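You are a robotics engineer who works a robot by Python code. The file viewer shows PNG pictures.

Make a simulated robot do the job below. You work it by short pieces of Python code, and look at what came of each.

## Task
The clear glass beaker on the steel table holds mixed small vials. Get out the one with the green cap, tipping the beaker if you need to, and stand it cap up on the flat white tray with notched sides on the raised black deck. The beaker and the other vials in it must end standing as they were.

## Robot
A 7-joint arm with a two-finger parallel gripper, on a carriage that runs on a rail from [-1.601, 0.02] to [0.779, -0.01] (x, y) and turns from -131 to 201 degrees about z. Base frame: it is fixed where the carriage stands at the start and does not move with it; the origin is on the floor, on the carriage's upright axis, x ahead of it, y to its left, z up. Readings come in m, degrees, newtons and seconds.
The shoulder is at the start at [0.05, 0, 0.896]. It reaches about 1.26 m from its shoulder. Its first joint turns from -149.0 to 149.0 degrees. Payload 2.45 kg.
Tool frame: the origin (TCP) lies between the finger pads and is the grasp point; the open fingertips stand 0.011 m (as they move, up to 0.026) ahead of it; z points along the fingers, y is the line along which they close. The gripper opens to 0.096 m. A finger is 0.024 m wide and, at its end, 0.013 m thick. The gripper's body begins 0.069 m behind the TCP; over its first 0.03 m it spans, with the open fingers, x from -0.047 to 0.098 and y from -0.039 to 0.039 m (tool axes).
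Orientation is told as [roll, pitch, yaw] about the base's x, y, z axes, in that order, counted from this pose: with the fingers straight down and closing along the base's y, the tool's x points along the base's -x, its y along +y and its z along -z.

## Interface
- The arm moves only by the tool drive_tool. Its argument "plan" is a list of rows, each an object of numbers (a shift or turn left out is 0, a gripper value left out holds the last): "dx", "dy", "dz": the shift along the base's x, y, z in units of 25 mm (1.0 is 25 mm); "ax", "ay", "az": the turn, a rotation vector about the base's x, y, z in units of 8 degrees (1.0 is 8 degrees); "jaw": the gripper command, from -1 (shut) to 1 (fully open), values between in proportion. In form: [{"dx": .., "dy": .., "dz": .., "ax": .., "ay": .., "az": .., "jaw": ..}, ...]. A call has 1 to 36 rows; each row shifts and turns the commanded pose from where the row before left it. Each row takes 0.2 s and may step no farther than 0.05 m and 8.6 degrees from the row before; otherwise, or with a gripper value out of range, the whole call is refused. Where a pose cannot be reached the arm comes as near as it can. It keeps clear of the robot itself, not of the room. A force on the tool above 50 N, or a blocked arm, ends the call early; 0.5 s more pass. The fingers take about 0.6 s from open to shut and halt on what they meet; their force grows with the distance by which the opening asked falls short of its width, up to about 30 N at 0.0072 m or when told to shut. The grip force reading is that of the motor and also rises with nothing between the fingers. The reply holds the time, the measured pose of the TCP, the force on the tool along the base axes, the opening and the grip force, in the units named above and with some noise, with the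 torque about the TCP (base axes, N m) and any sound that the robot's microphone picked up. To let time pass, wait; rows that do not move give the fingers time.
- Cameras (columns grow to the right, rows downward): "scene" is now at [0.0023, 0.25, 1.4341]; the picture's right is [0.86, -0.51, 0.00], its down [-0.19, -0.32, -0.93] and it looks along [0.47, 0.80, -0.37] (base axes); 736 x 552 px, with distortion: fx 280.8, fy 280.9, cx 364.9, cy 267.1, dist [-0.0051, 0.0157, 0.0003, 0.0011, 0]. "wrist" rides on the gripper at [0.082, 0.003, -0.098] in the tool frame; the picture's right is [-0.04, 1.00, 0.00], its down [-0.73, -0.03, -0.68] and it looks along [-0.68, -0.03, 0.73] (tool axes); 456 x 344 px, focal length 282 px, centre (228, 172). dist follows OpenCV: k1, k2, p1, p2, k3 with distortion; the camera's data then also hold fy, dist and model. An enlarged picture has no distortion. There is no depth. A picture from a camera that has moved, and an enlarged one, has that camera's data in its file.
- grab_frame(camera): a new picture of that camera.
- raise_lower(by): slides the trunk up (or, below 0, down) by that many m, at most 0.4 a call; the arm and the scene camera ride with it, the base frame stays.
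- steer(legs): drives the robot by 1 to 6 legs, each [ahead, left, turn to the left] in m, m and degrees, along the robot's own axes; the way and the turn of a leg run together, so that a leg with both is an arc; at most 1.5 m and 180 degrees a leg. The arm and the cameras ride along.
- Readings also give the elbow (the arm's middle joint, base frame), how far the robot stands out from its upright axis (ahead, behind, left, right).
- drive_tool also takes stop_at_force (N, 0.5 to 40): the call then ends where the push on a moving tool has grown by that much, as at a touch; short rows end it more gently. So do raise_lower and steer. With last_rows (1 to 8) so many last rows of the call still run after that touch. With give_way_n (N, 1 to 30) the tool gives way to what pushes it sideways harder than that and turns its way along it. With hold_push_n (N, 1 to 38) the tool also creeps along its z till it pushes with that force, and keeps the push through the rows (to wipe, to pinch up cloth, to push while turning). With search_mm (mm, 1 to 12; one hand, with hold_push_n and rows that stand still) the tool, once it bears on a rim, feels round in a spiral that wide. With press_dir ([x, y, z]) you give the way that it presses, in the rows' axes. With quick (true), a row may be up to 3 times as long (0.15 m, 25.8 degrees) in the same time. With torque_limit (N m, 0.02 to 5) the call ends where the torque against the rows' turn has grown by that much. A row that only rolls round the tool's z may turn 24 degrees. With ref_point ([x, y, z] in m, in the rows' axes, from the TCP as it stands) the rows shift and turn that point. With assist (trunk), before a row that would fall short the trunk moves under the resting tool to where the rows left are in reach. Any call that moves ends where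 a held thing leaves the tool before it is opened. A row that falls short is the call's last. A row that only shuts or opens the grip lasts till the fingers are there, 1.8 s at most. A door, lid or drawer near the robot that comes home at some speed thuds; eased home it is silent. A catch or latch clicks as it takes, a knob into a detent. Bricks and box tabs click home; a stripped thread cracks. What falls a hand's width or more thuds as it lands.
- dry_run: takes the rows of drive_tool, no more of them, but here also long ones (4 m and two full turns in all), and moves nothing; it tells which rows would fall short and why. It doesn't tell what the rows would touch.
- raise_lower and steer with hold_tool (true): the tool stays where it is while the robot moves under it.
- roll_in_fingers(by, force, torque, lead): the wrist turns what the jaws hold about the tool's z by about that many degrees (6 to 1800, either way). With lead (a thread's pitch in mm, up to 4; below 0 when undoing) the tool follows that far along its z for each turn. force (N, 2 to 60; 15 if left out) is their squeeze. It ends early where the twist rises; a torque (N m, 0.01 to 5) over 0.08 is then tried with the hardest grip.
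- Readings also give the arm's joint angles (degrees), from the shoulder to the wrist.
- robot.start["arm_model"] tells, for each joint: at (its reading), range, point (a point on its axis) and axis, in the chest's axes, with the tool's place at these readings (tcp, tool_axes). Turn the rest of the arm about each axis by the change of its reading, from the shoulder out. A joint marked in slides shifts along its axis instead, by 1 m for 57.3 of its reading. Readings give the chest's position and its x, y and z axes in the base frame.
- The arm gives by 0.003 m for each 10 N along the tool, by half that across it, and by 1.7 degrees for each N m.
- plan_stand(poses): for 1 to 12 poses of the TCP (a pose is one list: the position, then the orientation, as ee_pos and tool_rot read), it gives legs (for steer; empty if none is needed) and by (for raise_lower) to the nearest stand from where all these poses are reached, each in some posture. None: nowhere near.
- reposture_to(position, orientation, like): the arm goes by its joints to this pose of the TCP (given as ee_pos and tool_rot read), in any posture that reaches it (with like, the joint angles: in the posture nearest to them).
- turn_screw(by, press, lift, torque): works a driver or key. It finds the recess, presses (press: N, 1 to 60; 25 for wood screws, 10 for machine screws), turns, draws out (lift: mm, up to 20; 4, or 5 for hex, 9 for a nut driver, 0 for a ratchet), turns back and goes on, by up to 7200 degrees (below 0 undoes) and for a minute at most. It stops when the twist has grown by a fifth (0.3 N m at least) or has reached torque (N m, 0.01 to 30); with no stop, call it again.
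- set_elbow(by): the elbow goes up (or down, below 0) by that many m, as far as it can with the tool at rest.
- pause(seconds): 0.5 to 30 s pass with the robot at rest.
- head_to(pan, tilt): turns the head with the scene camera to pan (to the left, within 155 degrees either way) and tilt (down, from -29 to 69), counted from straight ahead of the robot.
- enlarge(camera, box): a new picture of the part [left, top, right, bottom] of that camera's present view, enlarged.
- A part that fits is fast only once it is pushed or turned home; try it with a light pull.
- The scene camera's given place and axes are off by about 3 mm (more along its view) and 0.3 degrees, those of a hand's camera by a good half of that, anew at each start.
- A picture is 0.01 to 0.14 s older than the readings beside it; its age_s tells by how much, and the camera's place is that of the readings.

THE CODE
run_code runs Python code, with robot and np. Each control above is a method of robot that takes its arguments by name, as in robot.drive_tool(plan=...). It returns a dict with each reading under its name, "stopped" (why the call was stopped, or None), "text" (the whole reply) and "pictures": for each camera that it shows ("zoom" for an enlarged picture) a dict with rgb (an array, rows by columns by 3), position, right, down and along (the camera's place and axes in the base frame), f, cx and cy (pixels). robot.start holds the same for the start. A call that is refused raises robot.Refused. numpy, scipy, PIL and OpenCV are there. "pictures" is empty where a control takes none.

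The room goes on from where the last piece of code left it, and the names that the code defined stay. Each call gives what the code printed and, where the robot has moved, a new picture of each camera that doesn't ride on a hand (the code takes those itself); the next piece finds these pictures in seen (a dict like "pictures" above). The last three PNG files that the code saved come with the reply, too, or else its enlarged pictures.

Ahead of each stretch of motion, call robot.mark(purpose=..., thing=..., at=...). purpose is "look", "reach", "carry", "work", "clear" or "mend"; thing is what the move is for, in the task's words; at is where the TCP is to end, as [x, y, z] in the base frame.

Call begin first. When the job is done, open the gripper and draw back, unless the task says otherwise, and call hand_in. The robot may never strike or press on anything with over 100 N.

Request:
begin()

```text
The code runs in /workdir/runs/start0.
clock: 0.0
ee_pos: [0.6869, 0.2607, 1.0005]
tool_rot: [0.0, 0.0, 0.0]
wrist_force: [-0.5, 0.3, -0.1]
ft_torque: [-0.01, 0.01, -0.02]
width: 0.0959
grip_force: 0.1
joint angles: [-22.2, 115.0, 8.6, 8.6, 0.0, -115.0, 22.2]
elbow: [0.6037, 0.2253, 1.173]
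trunk travel left (down, up): [-0.401, 0.309]
robot x, y, heading: [-0.0025, -0.0013, -0.0]
stands out: [0.991, 1.812, 0.33, 0.218]
chest position: [0.0005, 0.0005, 0.8942]
chest axes: [[1.0, 0.0, 0.0], [0.0, 1.0, 0.0], [0.0, 0.0, 1.0]]
head pan, tilt: [59.4, 21.6]
at 0 s; pictures: scene
```

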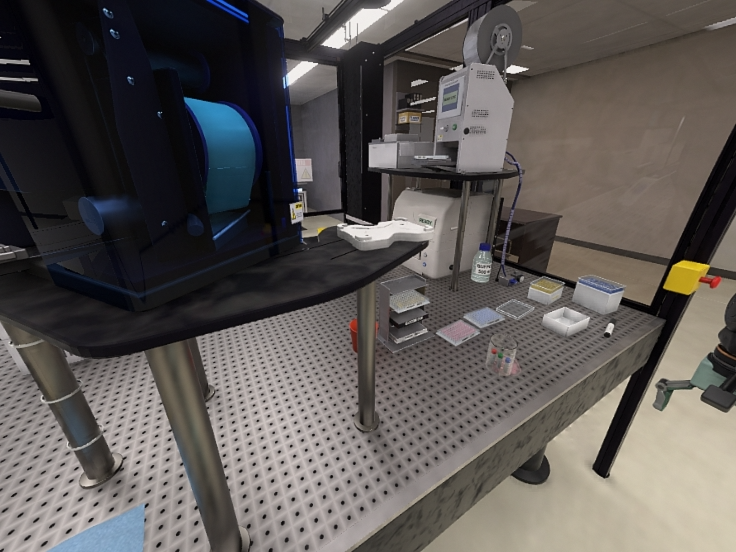

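```python
import numpy as np
from PIL import Image
print(robot.start.keys())
print(robot.start['arm_model'])
print({k:v for k,v in robot.start['pictures']['scene'].items() if k!='rgb'})
z1=robot.enlarge(camera='scene',box=[470,320,545,390])
z2=robot.enlarge(camera='scene',box=[325,200,445,275])
w=robot.grab_frame(camera='wrist')
print(z1['text'])
for n,z in (('z1',z1),('z2',z2),('w',w)):
    for k,p in z['pictures'].items():
        print(n,k,p['rgb'].shape,{a:b for a,b in p.items() if a!='rgb'})
        Image.fromarray(p['rgb']).save(n+'.png')
```

```text
dict_keys(['stopped', 'text', 'clock', 'ee_pos', 'tool_rot', 'wrist_force', 'ft_torque', 'width', 'grip_force', 'joint angles', 'elbow', 'trunk travel left (down, up)', 'robot x, y, heading', 'stands out', 'chest position', 'chest axes', 'head pan, tilt', 'pictures', 'arm_model'])
{'at': [-22.22, 115.02, 8.56, 8.56, 0.0, -115.02, 22.22], 'range': [[-147.0, 147.0], [38.0, 138.0], [0.0, 17.0], [0.0, 17.0], [-164.0, 164.0], [-115.0, 115.0], [-172.0, 172.0]], 'point': [[0.05, 0.0, -0.13], [0.05, 0.0, 0.0], [0.4606, 0.1677, 0.207], [0.6027, 0.2257, 0.2787], [0.6027, 0.2257, 0.2787], [0.6866, 0.26, 0.321], [0.6866, 0.26, 0.256]], 'axis': [[0.0, 0.0, -1.0], [0.3781, -0.9258, 0.0], [0.8389, 0.3426, 0.423], [0.8389, 0.3426, 0.423], [0.8389, 0.3426, 0.423], [0.3781, -0.9258, 0.0], [0.0001, 0.0, -1.0]], 'slides': [False, False, True, True, False, False, False], 'tcp': [0.6866, 0.26, 0.1044], 'tool_axes': [[-1.0, 0.0001, -0.0001], [0.0001, 1.0, 0.0], [0.0001, 0.0, -1.0]]}
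{'position': array([0.0023, 0.25  , 1.4341]), 'right': array([ 0.8608, -0.5089,  0.    ]), 'down': array([-0.1874, -0.317 , -0.9297]), 'along': array([ 0.4731,  0.8003, -0.3682]), 'f': 280.8, 'cx': 364.9, 'cy': 267.1, 'fy': 280.9, 'dist': array([-0.0051,  0.0157,  0.0003,  0.0011,  0.    ]), 'model': 'radial', 'age_s': 0.049}
7.87 times; it has an f, cx and cy of its own
z1 zoom (550, 736, 3) {'position': array([0.0023, 0.25  , 1.4341]), 'right': array([ 0.8608, -0.5089,  0.    ]), 'down': array([-0.1874, -0.317 , -0.9297]), 'along': array([ 0.4731,  0.8003, -0.3682]), 'f': 2209.9, 'cx': -751.4, 'cy': -415.3, 'age_s': 0.049}
z2 zoom (550, 736, 3) {'position': array([0.0023, 0.25  , 1.4341]), 'right': array([ 0.8608, -0.5089,  0.    ]), 'down': array([-0.1874, -0.317 , -0.9297]), 'along': array([ 0.4731,  0.8003, -0.3682]), 'f': 1721.4, 'cx': 244.9, 'cy': 456.5, 'age_s': 0.049}
w wrist (344, 456, 3) {'position': array([0.6045, 0.2633, 1.0983]), 'right': array([ 4.040e-02,  9.992e-01, -4.000e-04]), 'down': array([ 0.734 , -0.0294,  0.6785]), 'along': array([ 0.678 , -0.0277, -0.7346]), 'f': 282.4, 'cx': 228.0, 'cy': 172.0, 'age_s': 0.032}
at 0 s; pictures: z1.png, z2.png, w.png
```

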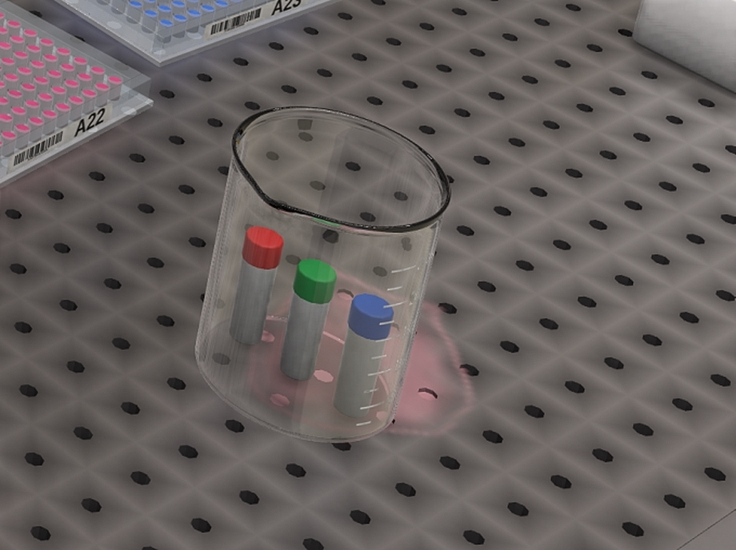

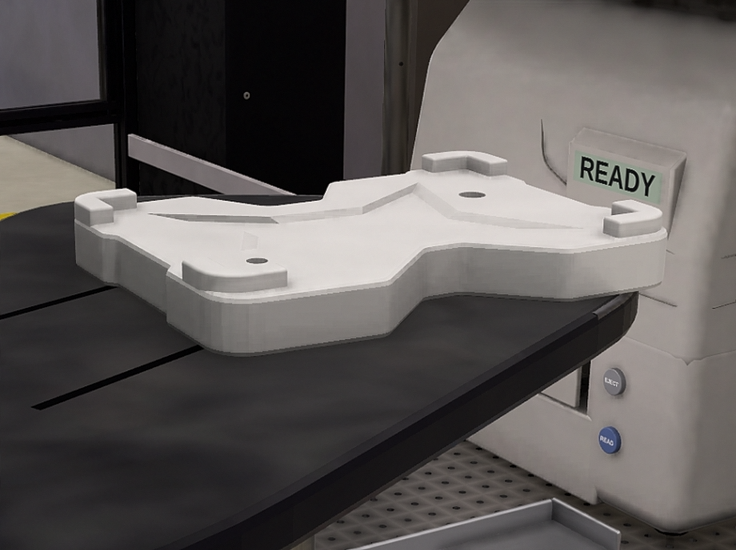

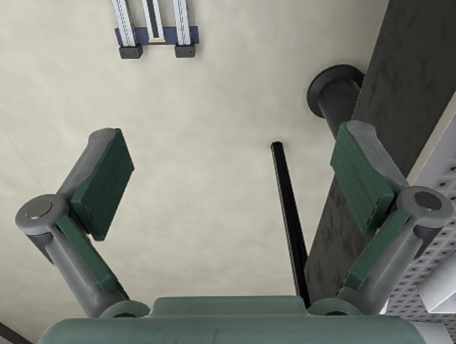

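```python
import cv2
def ray(p,u,v):
    if 'dist' in p:
        K=np.array([[p['f'],0,p['cx']],[0,p.get('fy',p['f']),p['cy']],[0,0,1]])
        x,y=cv2.undistortPoints(np.array([[[u,v]]],float),K,np.array(p['dist']))[0,0]
    else:
        x=(u-p['cx'])/p['f'];y=(v-p['cy'])/p['f']
    d=p['along']+x*p['right']+y*p['down']
    return d/np.linalg.norm(d)
def onz(p,u,v,z):
    d=ray(p,u,v);t=(z-p['position'][2])/d[2];return p['position']+t*d
def proj(p,P):
    d=np.asarray(P,float)-p['position']
    x=d@p['right']/(d@p['along']);y=d@p['down']/(d@p['along'])
    if 'dist' in p:
        k1,k2,p1,p2,k3=p['dist'];r2=x*x+y*y;s=1+k1*r2+k2*r2*r2+k3*r2**3
        x,y=x*s+2*p1*x*y+p2*(r2+2*x*x),y*s+p1*(r2+2*y*y)+2*p2*x*y
    return np.stack([p['cx']+p['f']*x,p['cy']+p.get('fy',p['f'])*y],-1)
def zoom(cam,box,name):
    p=robot.enlarge(camera=cam,box=box)['pictures']['zoom']
    Image.fromarray(p['rgb']).save(name+'.png');return p
Z1=z1['pictures']['zoom'];Z2=z2['pictures']['zoom'];W0=w['pictures']['wrist'];S0=robot.start['pictures']['scene']
Z3=zoom('scene',[520,240,736,420],'z3')
Z4=zoom('scene',[630,320,736,430],'z4')
Z5=zoom('wrist',[300,150,456,344],'z5')
```

```text
at 0 s; pictures: z3.png, z4.png, z5.png
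```

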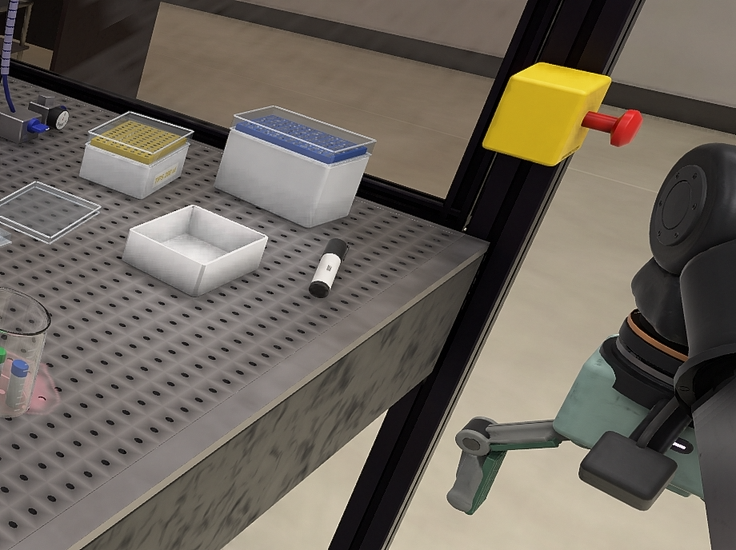

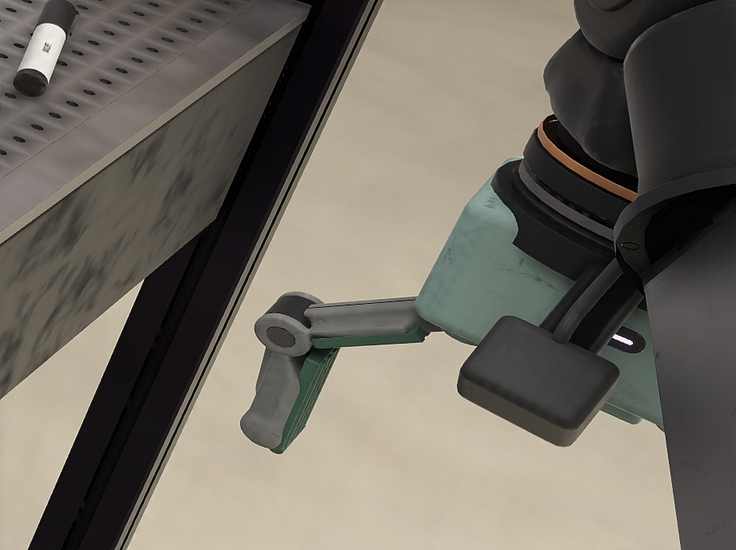

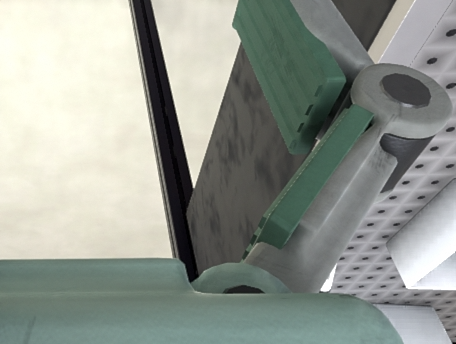

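```python
from scipy import ndimage as ndi
def holes(p,thr=45,amin=60,amax=500):
    g=p['rgb'].astype(float).mean(2)
    l,n=ndi.label(g<thr)
    out=[]
    for i in range(1,n+1):
        ys,xs=np.nonzero(l==i)
        if amin<len(ys)<amax and np.ptp(xs)<28 and xs.min()>0 and ys.min()>0 and xs.max()<g.shape[1]-1 and ys.max()<g.shape[0]-1: out.append((xs.mean(),ys.mean()))
    return np.array(out)
H=holes(Z1)
P=np.array([onz(Z1,u,v,0.9) for u,v in H])
from scipy.spatial import cKDTree
d,i=cKDTree(P[:,:2]).query(P[:,:2],k=3)
print(len(H),np.round(np.percentile(d[:,1:],[10,25,50,75]),4))
print(np.round(P[i[:20,1],:2]-P[:20,:2],4))
# table edge (top outer) in scene and wrist
for z in (0.85,0.88,0.9,0.92,0.95):
    print(z,[np.round(onz(Z3,*q,z),3) for q in ((488,244),(70,549))],[np.round(onz(Z5,*q,z),3) for q in ((411,0),(380,60))])
```

```text
111 [0.0231 0.0232 0.0232 0.0233]
[[-0.0003 -0.0231]
 [-0.0002 -0.0233]
 [-0.0002 -0.0232]
 [-0.0001 -0.0233]
 [-0.0002 -0.0232]
 [ 0.0233 -0.0002]
 [ 0.0003  0.0231]
 [-0.0001 -0.0231]
 [ 0.0002  0.0232]
 [-0.0233  0.0001]
 [-0.0002 -0.0232]
 [ 0.0002  0.0232]
 [-0.0001 -0.0232]
 [ 0.0233 -0.0001]
 [ 0.0001  0.0231]
 [-0.0002 -0.0231]
 [-0.0002 -0.0231]
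 [-0.0002 -0.0231]
 [-0.0003 -0.0233]
 [ 0.0002  0.0233]]
0.85 [array([1.45 , 0.472, 0.85 ]), array([0.579, 0.479, 0.85 ])] [array([0.809, 0.481, 0.85 ]), array([0.863, 0.483, 0.85 ])]
0.88 [array([1.376, 0.461, 0.88 ]), array([0.549, 0.467, 0.88 ])] [array([0.785, 0.455, 0.88 ]), array([0.832, 0.457, 0.88 ])]
0.9 [array([1.326, 0.453, 0.9  ]), array([0.529, 0.459, 0.9  ])] [array([0.768, 0.437, 0.9  ]), array([0.811, 0.439, 0.9  ])]
0.92 [array([1.276, 0.446, 0.92 ]), array([0.51 , 0.451, 0.92 ])] [array([0.752, 0.42 , 0.92 ]), array([0.79 , 0.421, 0.92 ])]
0.95 [array([1.202, 0.434, 0.95 ]), array([0.48 , 0.439, 0.95 ])] [array([0.727, 0.393, 0.95 ]), array([0.759, 0.395, 0.95 ])]
at 0 s; pictures: none, as the robot has not moved
```

```python
ZB=zoom('scene',[478,328,528,382],'zb')
print({a:b for a,b in ZB.items() if a!='rgb'})
im=Image.fromarray(Z1['rgb']).crop((170,80,490,460)).resize((960,1140),Image.BICUBIC);im.save('zb2.png')
```

```text
{'position': array([0.0023, 0.25  , 1.4341]), 'right': array([ 0.8608, -0.5089,  0.    ]), 'down': array([-0.1874, -0.317 , -0.9297]), 'along': array([ 0.4731,  0.8003, -0.3682]), 'f': 2866.5, 'cx': -1038.9, 'cy': -620.4, 'age_s': 0.049}
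at 0 s; pictures: zb.png, zb2.png
```

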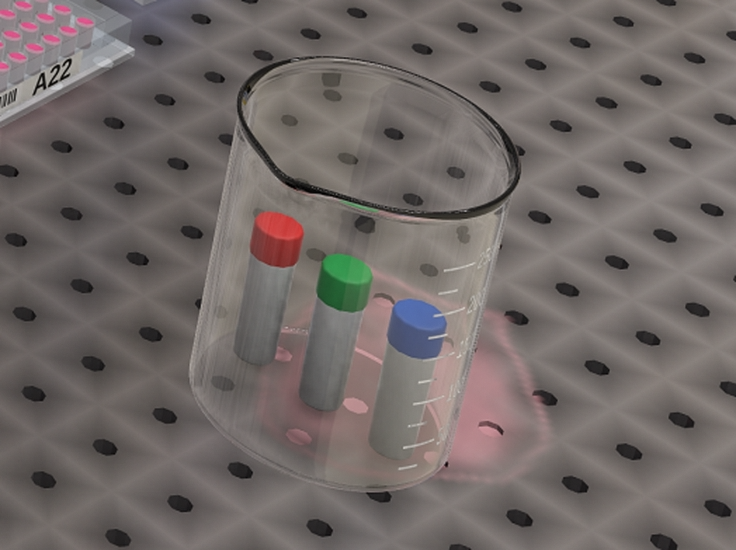

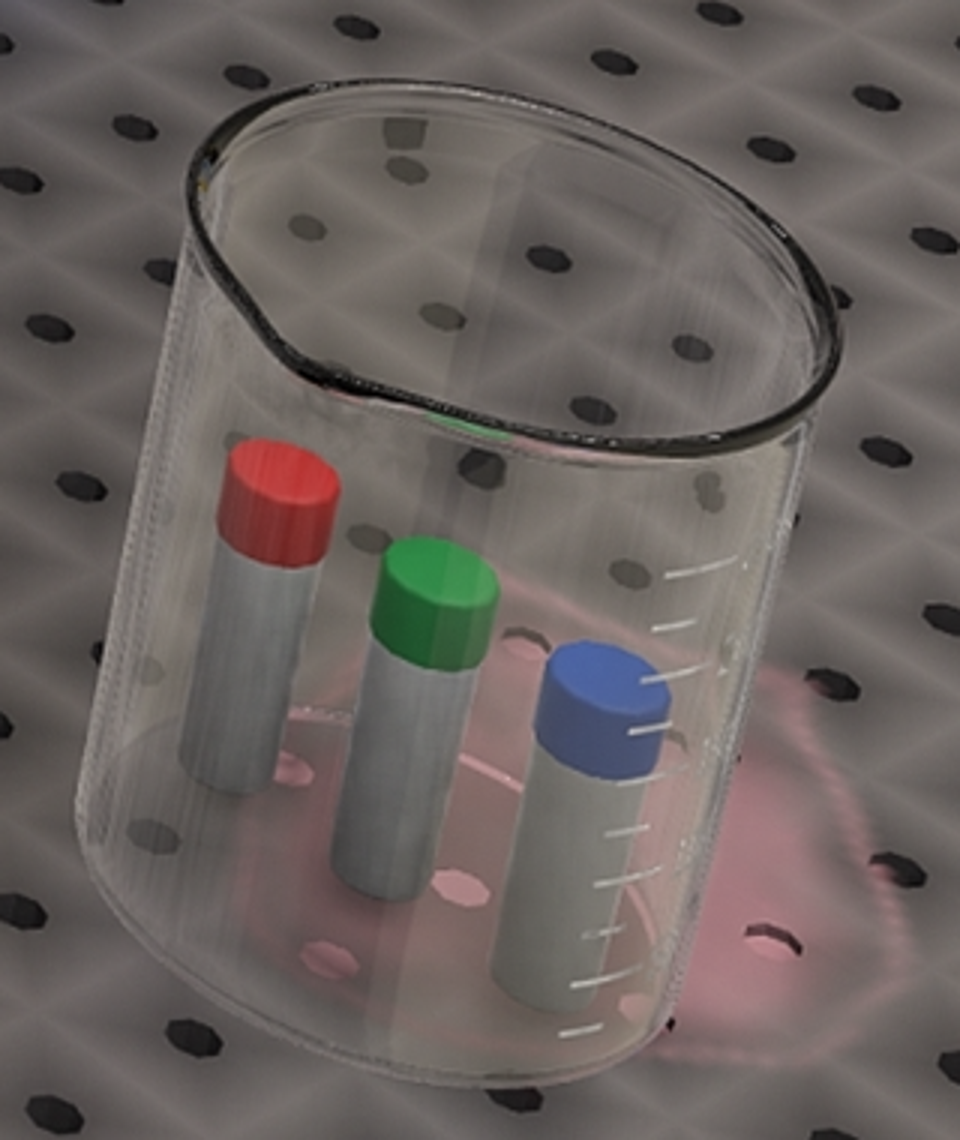

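```python
from scipy.optimize import least_squares
ZT=0.859
def c2(q): return (170+(q[0]+.5)/3-.5,80+(q[1]+.5)/3-.5)
rim=[c2(q) for q in [(193,190),(225,128),(310,89),(400,85),(500,98),(600,126),(700,176),(780,235),(825,300),(835,345),(810,400),(750,436),(680,447),(600,443)]]
bot=[c2(q) for q in [(80,835),(110,905),(200,985),(300,1043),(400,1078),(500,1088),(600,1070),(655,1035)]]
def res(x):
    cx,cy,r,h,rb=x
    a=[np.hypot(*(onz(Z1,*q,ZT+h)[:2]-[cx,cy]))-r for q in rim]
    b=[np.hypot(*(onz(Z1,*q,ZT+0.002)[:2]-[cx,cy]))-rb for q in bot]
    return a+b
s=least_squares(res,[0.7,0.6,0.035,0.09,0.035]);print(s.x,np.round(s.fun*1000,1))
BK=s.x
vials={'red':((286,472),(229,765)),'green':((442,571),(380,868)),'blue':((610,677),(543,977))}
for k,(t,b) in vials.items():
    B=onz(Z1,*c2(b),ZT+0.003)
    f=lambda h:(onz(Z1,*c2(t),ZT+h[0])-B)[:2]
    s=least_squares(f,[0.05]);print(k,np.round(B,4),s.x,s.fun, np.round(onz(Z1,*c2(t),ZT+s.x[0]),4))
# widths
def wid(q1,q2,P):
    d1=ray(Z1,*c2(q1));d2=ray(Z1,*c2(q2))
    a1=np.arctan2(d1[1],d1[0]);a2=np.arctan2(d2[1],d2[0])
    return (a1-a2)*np.hypot(*(P[:2]-Z1['position'][:2]))
G=onz(Z1,*c2((380,868)),ZT+.003)
print('cap',wid((377,590),(494,620),G),'body',wid((350,750),(453,780),G),'beaker',wid((130,500),(745,720),G))
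print('spout',onz(Z1,*c2((315,377)),ZT+BK[3]))
```

```text
[0.66748767 0.61497063 0.03470033 0.0949617  0.03389767] [-0.1 -0.2  0.5  0.2  0.2  0.3 -0.3 -0.2 -0.5 -0.4 -0.1  0.4  0.3 -0.1
 -0.1  0.  -0.7 -0.2  0.5  0.3  0.1  0.2]
red [0.67   0.6375 0.862 ] [0.0478953] [-0.00019053  0.00032799] [0.6699 0.6378 0.9069]
green [0.6699 0.6159 0.862 ] [0.04788831] [-0.00014518  0.00026464] [0.6698 0.6162 0.9069]
blue [0.6701 0.5938 0.862 ] [0.04770663] [-0.0001139   0.00022104] [0.67   0.5941 0.9067]
cap 0.012901330497096108 body 0.01156420252433272 beaker 0.06920819677857085
spout [0.62804752 0.61240341 0.9539617 ]
at 0 s; pictures: none, as the robot has not moved
```

```python
from scipy.spatial.transform import Rotation as Rot
R0=np.diag([-1.,1,-1])
def toolR(rpy): return Rot.from_euler('xyz',rpy,degrees=True).as_matrix()@R0
def ontoolx(p,u,v,pos,rpy,x=0.012):
    R=toolR(rpy);o=R.T@(p['position']-np.array(pos));d=R.T@ray(p,u,v)
    return o+d*(x-o[0])/d[0]
FL=zoom('wrist',[0,115,170,330],'fl');FR=zoom('wrist',[300,110,456,325],'fr')
for n in ('fl','fr'):
    Image.open(n+'.png').resize((1368,1032),Image.BICUBIC).save(n+'.png')
FS=zoom('scene',[645,365,705,415],'fs')
```

```text
at 0 s; pictures: fl.png, fr.png, fs.png
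```

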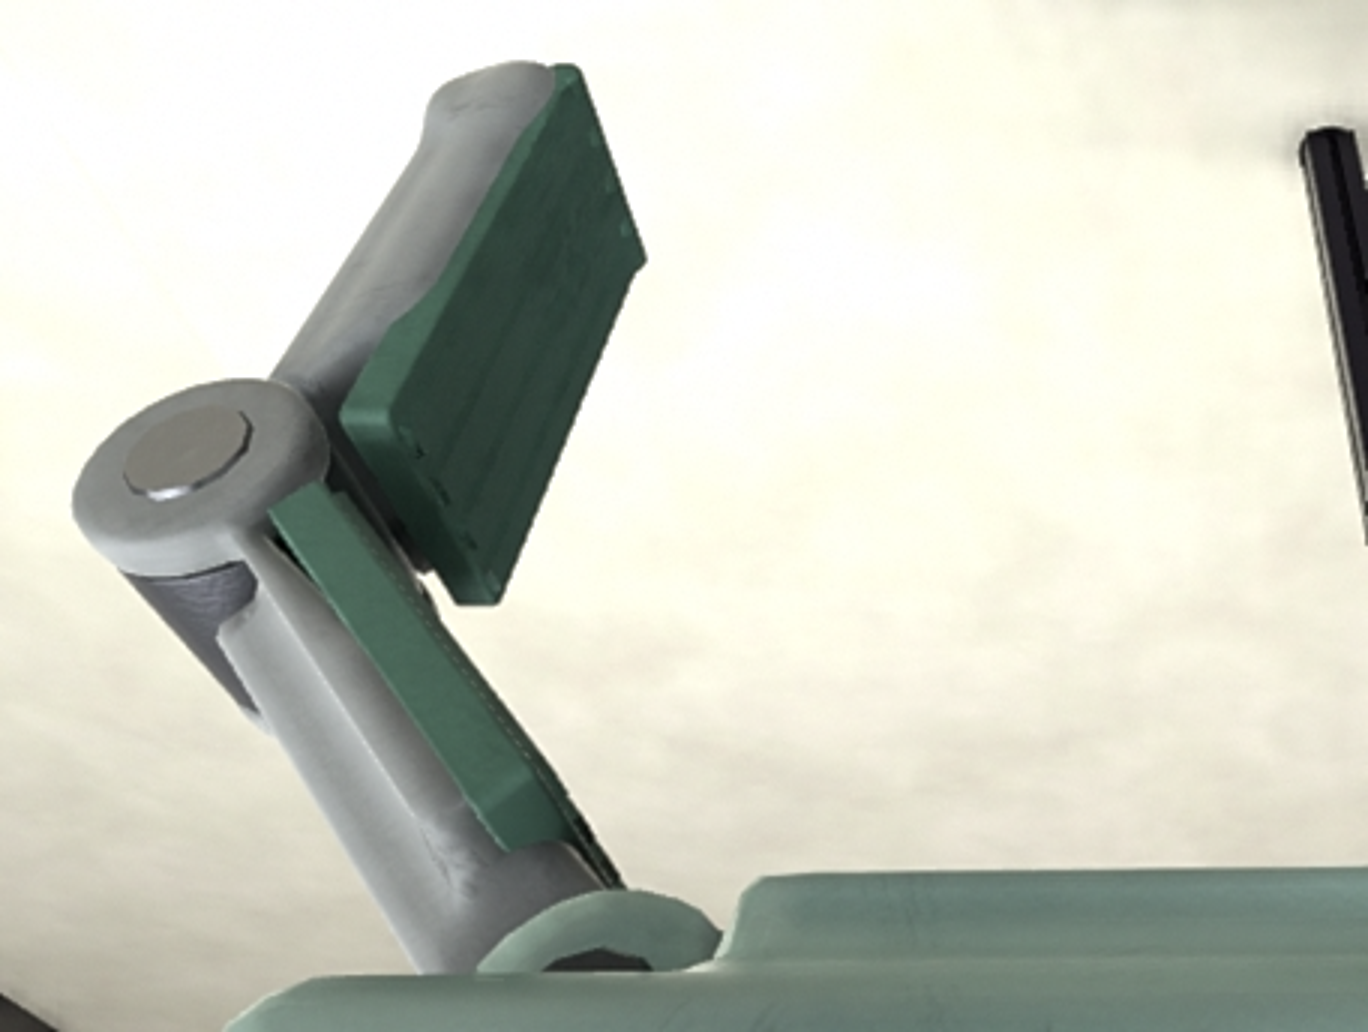

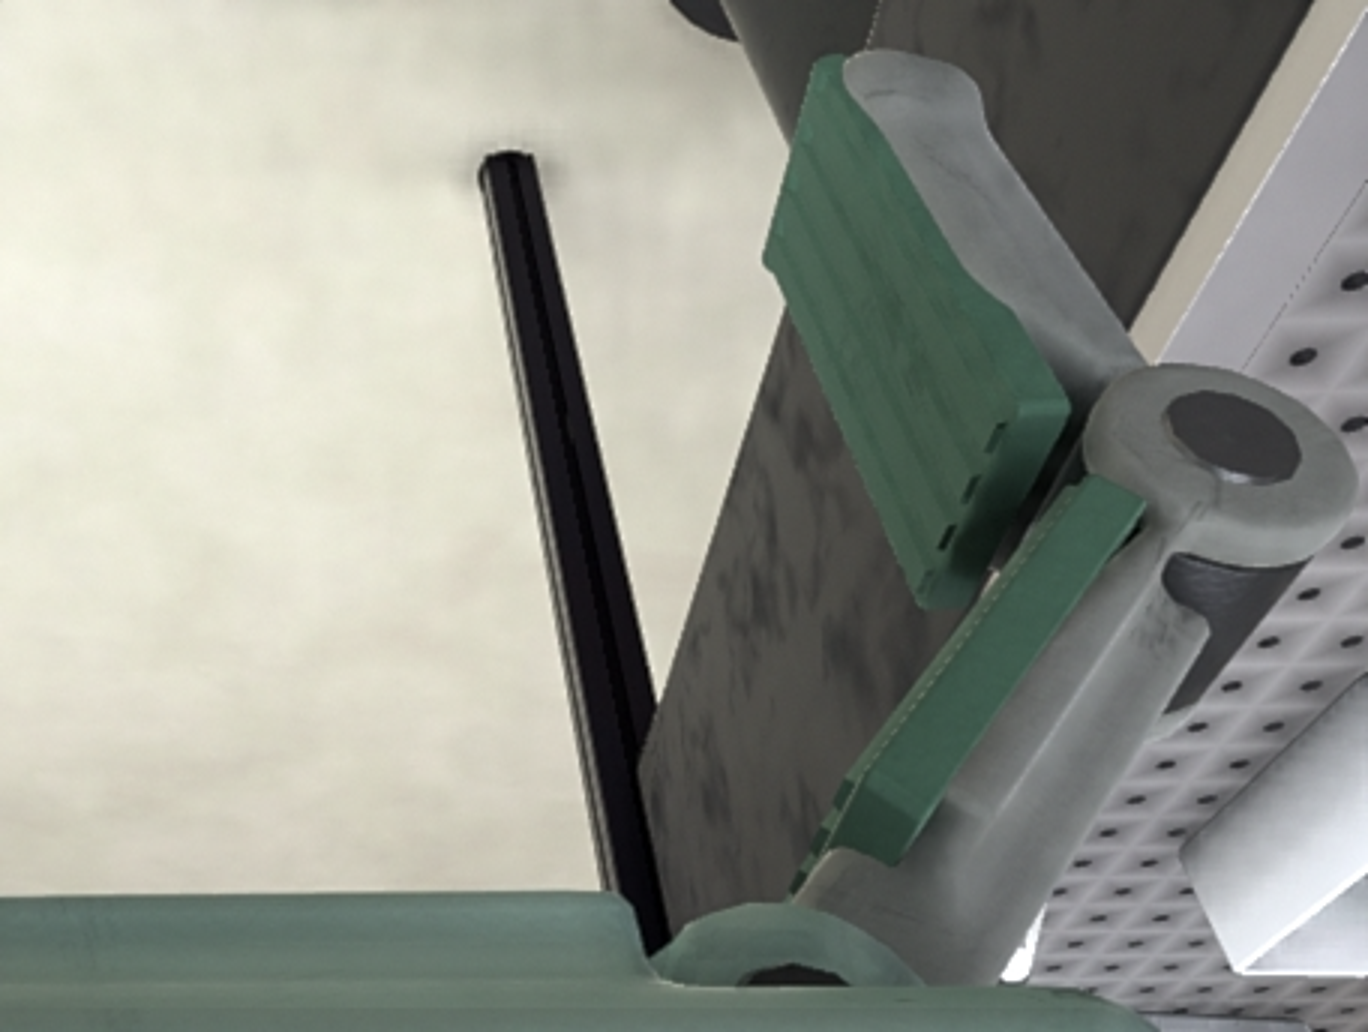

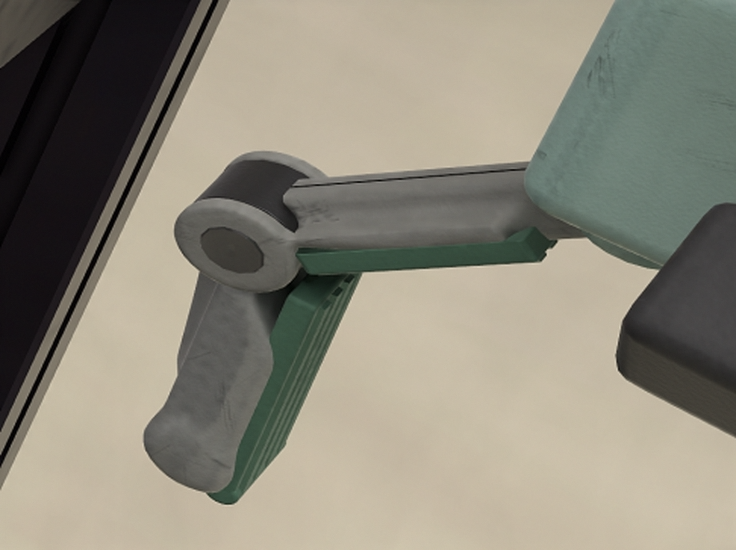

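```python
pos0=robot.start['ee_pos'];rpy0=robot.start['tool_rot']
def tri(obs):
    A=np.zeros((3,3));b=np.zeros(3)
    for p,u,v in obs:
        d=ray(p,u,v);M=np.eye(3)-np.outer(d,d);A+=M;b+=M@p['position']
    X=np.linalg.solve(A,b)
    e=[np.linalg.norm(np.cross(X-p['position'],ray(p,u,v))) for p,u,v in obs]
    return X,e
t3=lambda q:((q[0]+.5)/3-.5,(q[1]+.5)/3-.5)
for n,a,b in (('knuckle',(1232,436),(232,250)),('padtip',(825,62),(228,500))):
    X,e=tri([(FR,*t3(a)),(FS,*b)]);print(n,np.round(R0.T@(X-pos0),4),e)
for x in (0.012,0.014):
  print('x',x)
  for n,a,b in (('knuckle c',(187,450),(1232,436)),('knuckle out',(75,490),(1352,470)),('knuckle in',(305,425),(1105,420)),('pad tip',(575,68),(818,62)),('pad base',(388,412),(1020,405)),('tip outer',(432,100),(975,85)),('base joint',(600,975),(795,988)),('neck',(275,372),(1145,362))):
    print(n,np.round(ontoolx(FL,*t3(a),pos0,rpy0,x),4),np.round(ontoolx(FR,*t3(b),pos0,rpy0,x),4))
for n,a,b in (('pad tip far',(646,260),(765,260)),('pad base far',(498,602),(920,605))):
    print(n,np.round(ontoolx(FL,*t3(a),pos0,rpy0,-.012),4),np.round(ontoolx(FR,*t3(b),pos0,rpy0,-.012),4))
print('scene')
for n,a in (('kn c',(232,250)),('kn out',(175,232)),('kn in',(297,268)),('tipout',(144,435)),('tipend',(195,490)),('padtip',(235,500)),('padbase',(320,307)),('neck',(213,283)),('neck2',(178,368)),('link top1',(298,205)),('link top2',(525,185)),('link bot1',(300,272)),('link bot2',(540,260))):
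    print(n,np.round(ontoolx(FS,*a,pos0,rpy0,.012),4))
```

```text
knuckle [ 0.0111  0.0643 -0.0364] [np.float64(0.0005085559317724265), np.float64(0.0005085559317723614)]
padtip [0.0105 0.0515 0.0101] [np.float64(0.0004617270956753856), np.float64(0.00046172709567548326)]
x 0.012
knuckle c [ 0.012  -0.0636 -0.0368] [ 0.012   0.0634 -0.0377]
knuckle out [ 0.012  -0.0697 -0.0401] [ 0.012   0.0695 -0.0409]
knuckle in [ 0.012  -0.0561 -0.0347] [ 0.012   0.0559 -0.036 ]
pad tip [ 0.012  -0.0494  0.0093] [0.012  0.0496 0.0083]
pad base [ 0.012  -0.0505 -0.0337] [ 0.012   0.0508 -0.0345]
tip outer [ 0.012  -0.0615  0.0048] [0.012  0.0621 0.0038]
base joint [ 0.012  -0.025  -0.0719] [ 0.012   0.0251 -0.0721]
neck [ 0.012  -0.0606 -0.0295] [ 0.012   0.061  -0.0308]
x 0.014
knuckle c [ 0.014  -0.0617 -0.0385] [ 0.014   0.0617 -0.0395]
knuckle out [ 0.014  -0.0676 -0.0417] [ 0.014   0.0676 -0.0425]
knuckle in [ 0.014  -0.0544 -0.0365] [ 0.014   0.0544 -0.0378]
pad tip [ 0.014  -0.0479  0.0063] [0.014  0.0483 0.0053]
pad base [ 0.014  -0.049  -0.0355] [ 0.014   0.0495 -0.0363]
tip outer [ 0.014  -0.0596  0.0019] [0.014  0.0604 0.0009]
base joint [ 0.014  -0.0242 -0.0726] [ 0.014   0.0245 -0.0728]
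neck [ 0.014  -0.0588 -0.0314] [ 0.014   0.0593 -0.0327]
pad tip far [-0.012  -0.0489  0.0088] [-0.012   0.0496  0.0082]
pad base far [-0.012  -0.051  -0.0335] [-0.012   0.0509 -0.0342]
scene
kn c [ 0.012   0.064  -0.0363]
kn out [ 0.012   0.0709 -0.0346]
kn in [ 0.012   0.0566 -0.0387]
tipout [0.012  0.0638 0.0051]
tipend [0.012  0.0556 0.0102]
padtip [0.012  0.051  0.0081]
padbase [ 0.012   0.0523 -0.0339]
neck [ 0.012   0.0643 -0.0288]
neck2 [ 0.012   0.0636 -0.0104]
link top1 [ 0.012   0.0596 -0.0498]
link top2 [ 0.012   0.0389 -0.0708]
link bot1 [ 0.012   0.0561 -0.0383]
link bot2 [ 0.012   0.0339 -0.0596]
at 0 s; pictures: none, as the robot has not moved
```

```python
print('posts',[np.round(onz(S0,*q,ZT),3) for q in ((367,422),(101,470),(203,393),(232,548))])
for z in (1.2,1.25,1.28,1.3,1.32):
    c=[onz(Z2,*q,z) for q in ((75,222),(225,298),(668,232),(470,168))]
    print(z,np.round(c,3).tolist(),[round(float(np.linalg.norm(c[i]-c[(i+1)%4])),3) for i in range(4)])
    print('   deck edge',[np.round(onz(S0,*q,z-0.025),3).tolist() for q in ((90,345),(300,305),(425,245))],'machine',[np.round(onz(S0,*q,z-0.025),3).tolist() for q in ((135,310),(303,250),(50,283))])
Z6=zoom('scene',[0,150,460,400],'z6')
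Z7=zoom('scene',[200,0,560,270],'z7')
for z in (1.3,1.35,1.38):
    print(robot.plan_stand(poses=[[0.27,0.63,z,0,0,90]])['text'])
```

```text
posts [array([0.248, 0.656, 0.859]), array([-0.252,  0.836,  0.859]), array([-0.076,  0.948,  0.859]), array([-0.049,  0.575,  0.859])]
1.2 [[0.403, 1.116, 1.2], [0.4, 0.942, 1.2], [0.675, 0.929, 1.2], [0.682, 1.117, 1.2]] [0.174, 0.275, 0.188, 0.279]
   deck edge [[-0.17, 0.752, 1.175], [0.133, 0.709, 1.175], [0.592, 0.879, 1.175]] machine [[-0.129, 0.844, 1.175], [0.247, 1.025, 1.175], [-0.3, 1.081, 1.175]]
1.25 [[0.318, 0.931, 1.25], [0.315, 0.794, 1.25], [0.531, 0.784, 1.25], [0.537, 0.932, 1.25]] [0.137, 0.216, 0.148, 0.22]
   deck edge [[-0.137, 0.655, 1.225], [0.108, 0.621, 1.225], [0.479, 0.758, 1.225]] machine [[-0.104, 0.729, 1.225], [0.2, 0.875, 1.225], [-0.242, 0.92, 1.225]]
1.28 [[0.266, 0.82, 1.28], [0.264, 0.706, 1.28], [0.445, 0.697, 1.28], [0.45, 0.821, 1.28]] [0.115, 0.181, 0.124, 0.184]
   deck edge [[-0.117, 0.597, 1.255], [0.092, 0.568, 1.255], [0.41, 0.685, 1.255]] machine [[-0.089, 0.66, 1.255], [0.172, 0.786, 1.255], [-0.207, 0.824, 1.255]]
1.3 [[0.232, 0.746, 1.3], [0.23, 0.646, 1.3], [0.387, 0.639, 1.3], [0.392, 0.747, 1.3]] [0.1, 0.157, 0.108, 0.16]
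   deck edge [[-0.103, 0.558, 1.275], [0.082, 0.532, 1.275], [0.365, 0.636, 1.275]] machine [[-0.079, 0.615, 1.275], [0.153, 0.726, 1.275], [-0.183, 0.76, 1.275]]
1.32 [[0.198, 0.672, 1.32], [0.196, 0.587, 1.32], [0.33, 0.581, 1.32], [0.334, 0.673, 1.32]] [0.085, 0.134, 0.092, 0.136]
   deck edge [[-0.09, 0.519, 1.295], [0.072, 0.497, 1.295], [0.319, 0.588, 1.295]] machine [[-0.068, 0.569, 1.295], [0.134, 0.666, 1.295], [-0.16, 0.696, 1.295]]
legs: []
by: 0.3
legs: [[-0.2345, 0.003, 0.0]]
by: 0.3
legs: None
by: None
at 0 s; pictures: scene, z6.png, z7.png
```

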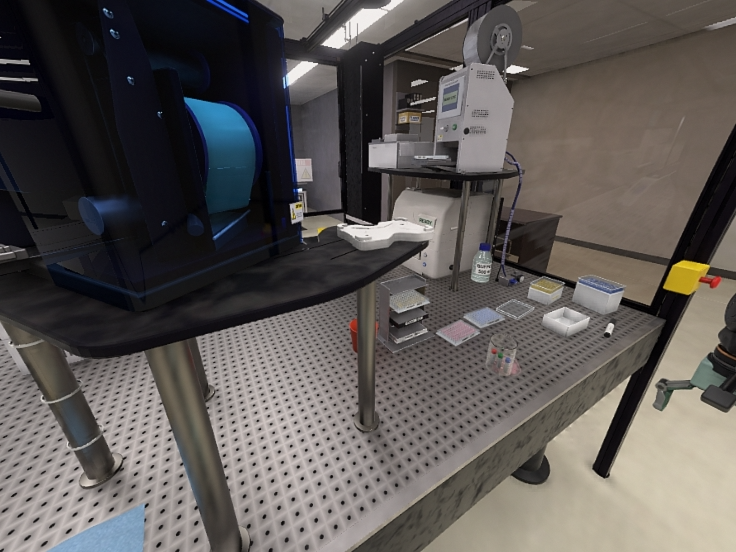

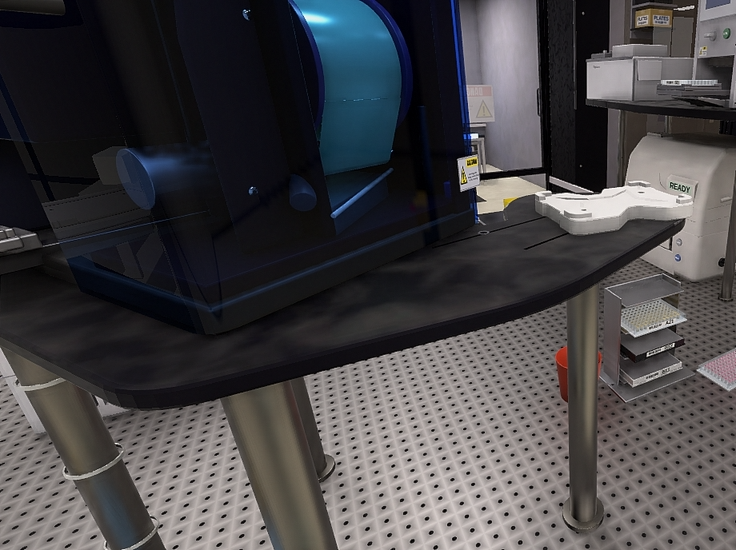

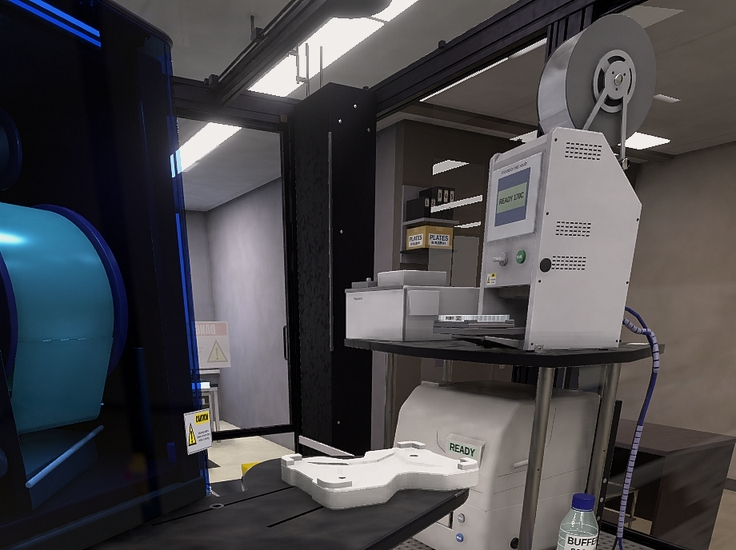

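```python
def jaw(w): return -1+2*w/0.096
def prof(n,ramp=0.3):
    t=(np.arange(n)+.5)/n
    v=np.minimum(1,np.minimum(t,1-t)/ramp);v=np.sin(v*np.pi/2)
    return v/v.sum()
def rows(d,rv=(0,0,0),n=10,w0=None,w1=None,ramp=0.3):
    s=prof(n,ramp);out=[];c=np.cumsum(s)
    for i in range(n):
        r=dict(zip(('dx','dy','dz'),map(float,np.array(d)*s[i]/0.025)))
        r.update(zip(('ax','ay','az'),map(float,np.array(rv)*s[i]/8)))
        if w1 is not None: r['jaw']=float(np.clip(jaw(w1 if w0 is None else w0+(w1-w0)*min(1,(i+1)/(0.7*n))),-1,1))
        out.append(r)
    return out
pl=rows(np.array([0.6685,0.6155,1.0])-pos0,(0,0,90),n=15)
ws=np.linspace(0.096,0.021,11)[1:]
for i,r in enumerate(pl): r['jaw']=float(jaw(ws[min(i,9)]))
d=robot.dry_run(plan=pl);print(d['text'])
```

```text
every row is in reach
at 0 s; pictures: scene
```

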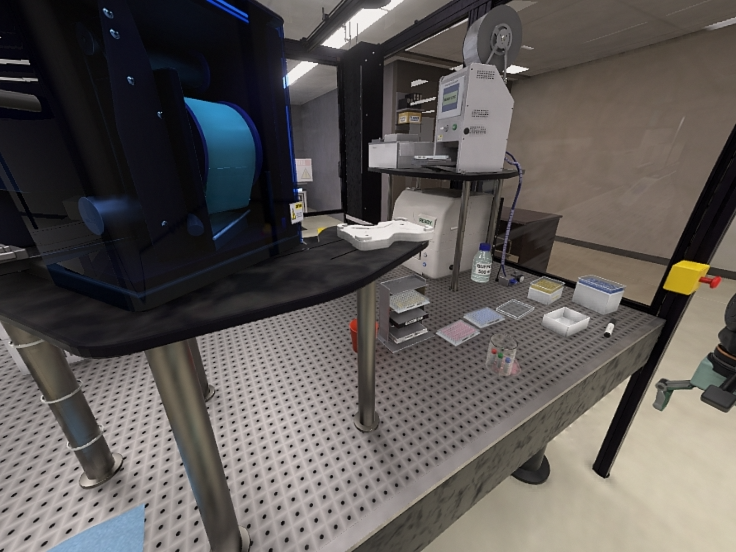

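```python
robot.mark(purpose='reach',thing='vial with the green cap',at=[0.6685,0.6155,1.0])
r=robot.drive_tool(plan=pl);print(r['text']);print(r['pictures'].keys())
cmd=np.array([0.6685,0.6155,1.0])
r1=r
W1=robot.grab_frame(camera='wrist')['pictures']['wrist']
Image.fromarray(W1['rgb']).resize((1368,1032),Image.BICUBIC).save('w1.png')
WZ1=zoom('wrist',[140,25,316,190],'wz1');Image.fromarray(WZ1['rgb']).resize((1368,1032),Image.BICUBIC).save('wz1.png')
SZ1=zoom('scene',[465,290,555,385],'sz1')
print({a:b for a,b in WZ1.items() if a!='rgb'})
```

```text
clock: 3.5
ee_pos: [0.6661, 0.6146, 0.9991]
tool_rot: [0.2, 0.3, 89.8]
wrist_force: [0.5, -0.1, -0.2]
ft_torque: [-0.01, 0.01, -0.01]
width: 0.0204
grip_force: 0.0
joint angles: [-45.0, 110.2, 13.5, 13.5, -0.1, -110.4, -44.8]
elbow: [0.6029, 0.5511, 1.1833]
joints allow a turn about the tool's z of: [210.0, -120.0]
trunk travel left (down, up): [-0.401, 0.309]
robot x, y, heading: [-0.0025, -0.0013, -0.0]
stands out: [0.991, 1.812, 0.67, 0.218]
chest position: [0.0005, 0.0005, 0.8942]
chest axes: [[1.0, 0.0, 0.0], [0.0, 1.0, 0.0], [0.0, 0.0, 1.0]]
head pan, tilt: [59.4, 21.6]
dict_keys([])
{'position': array([0.6626, 0.5343, 1.1   ]), 'right': array([-0.999 ,  0.0435,  0.0018]), 'down': array([0.0333, 0.7368, 0.6753]), 'along': array([ 0.028 ,  0.6747, -0.7376]), 'f': 588.8, 'cx': 228.0, 'cy': 306.5, 'age_s': 0.036}
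at 4 s; pictures: scene, w1.png, wz1.png, sz1.png
```

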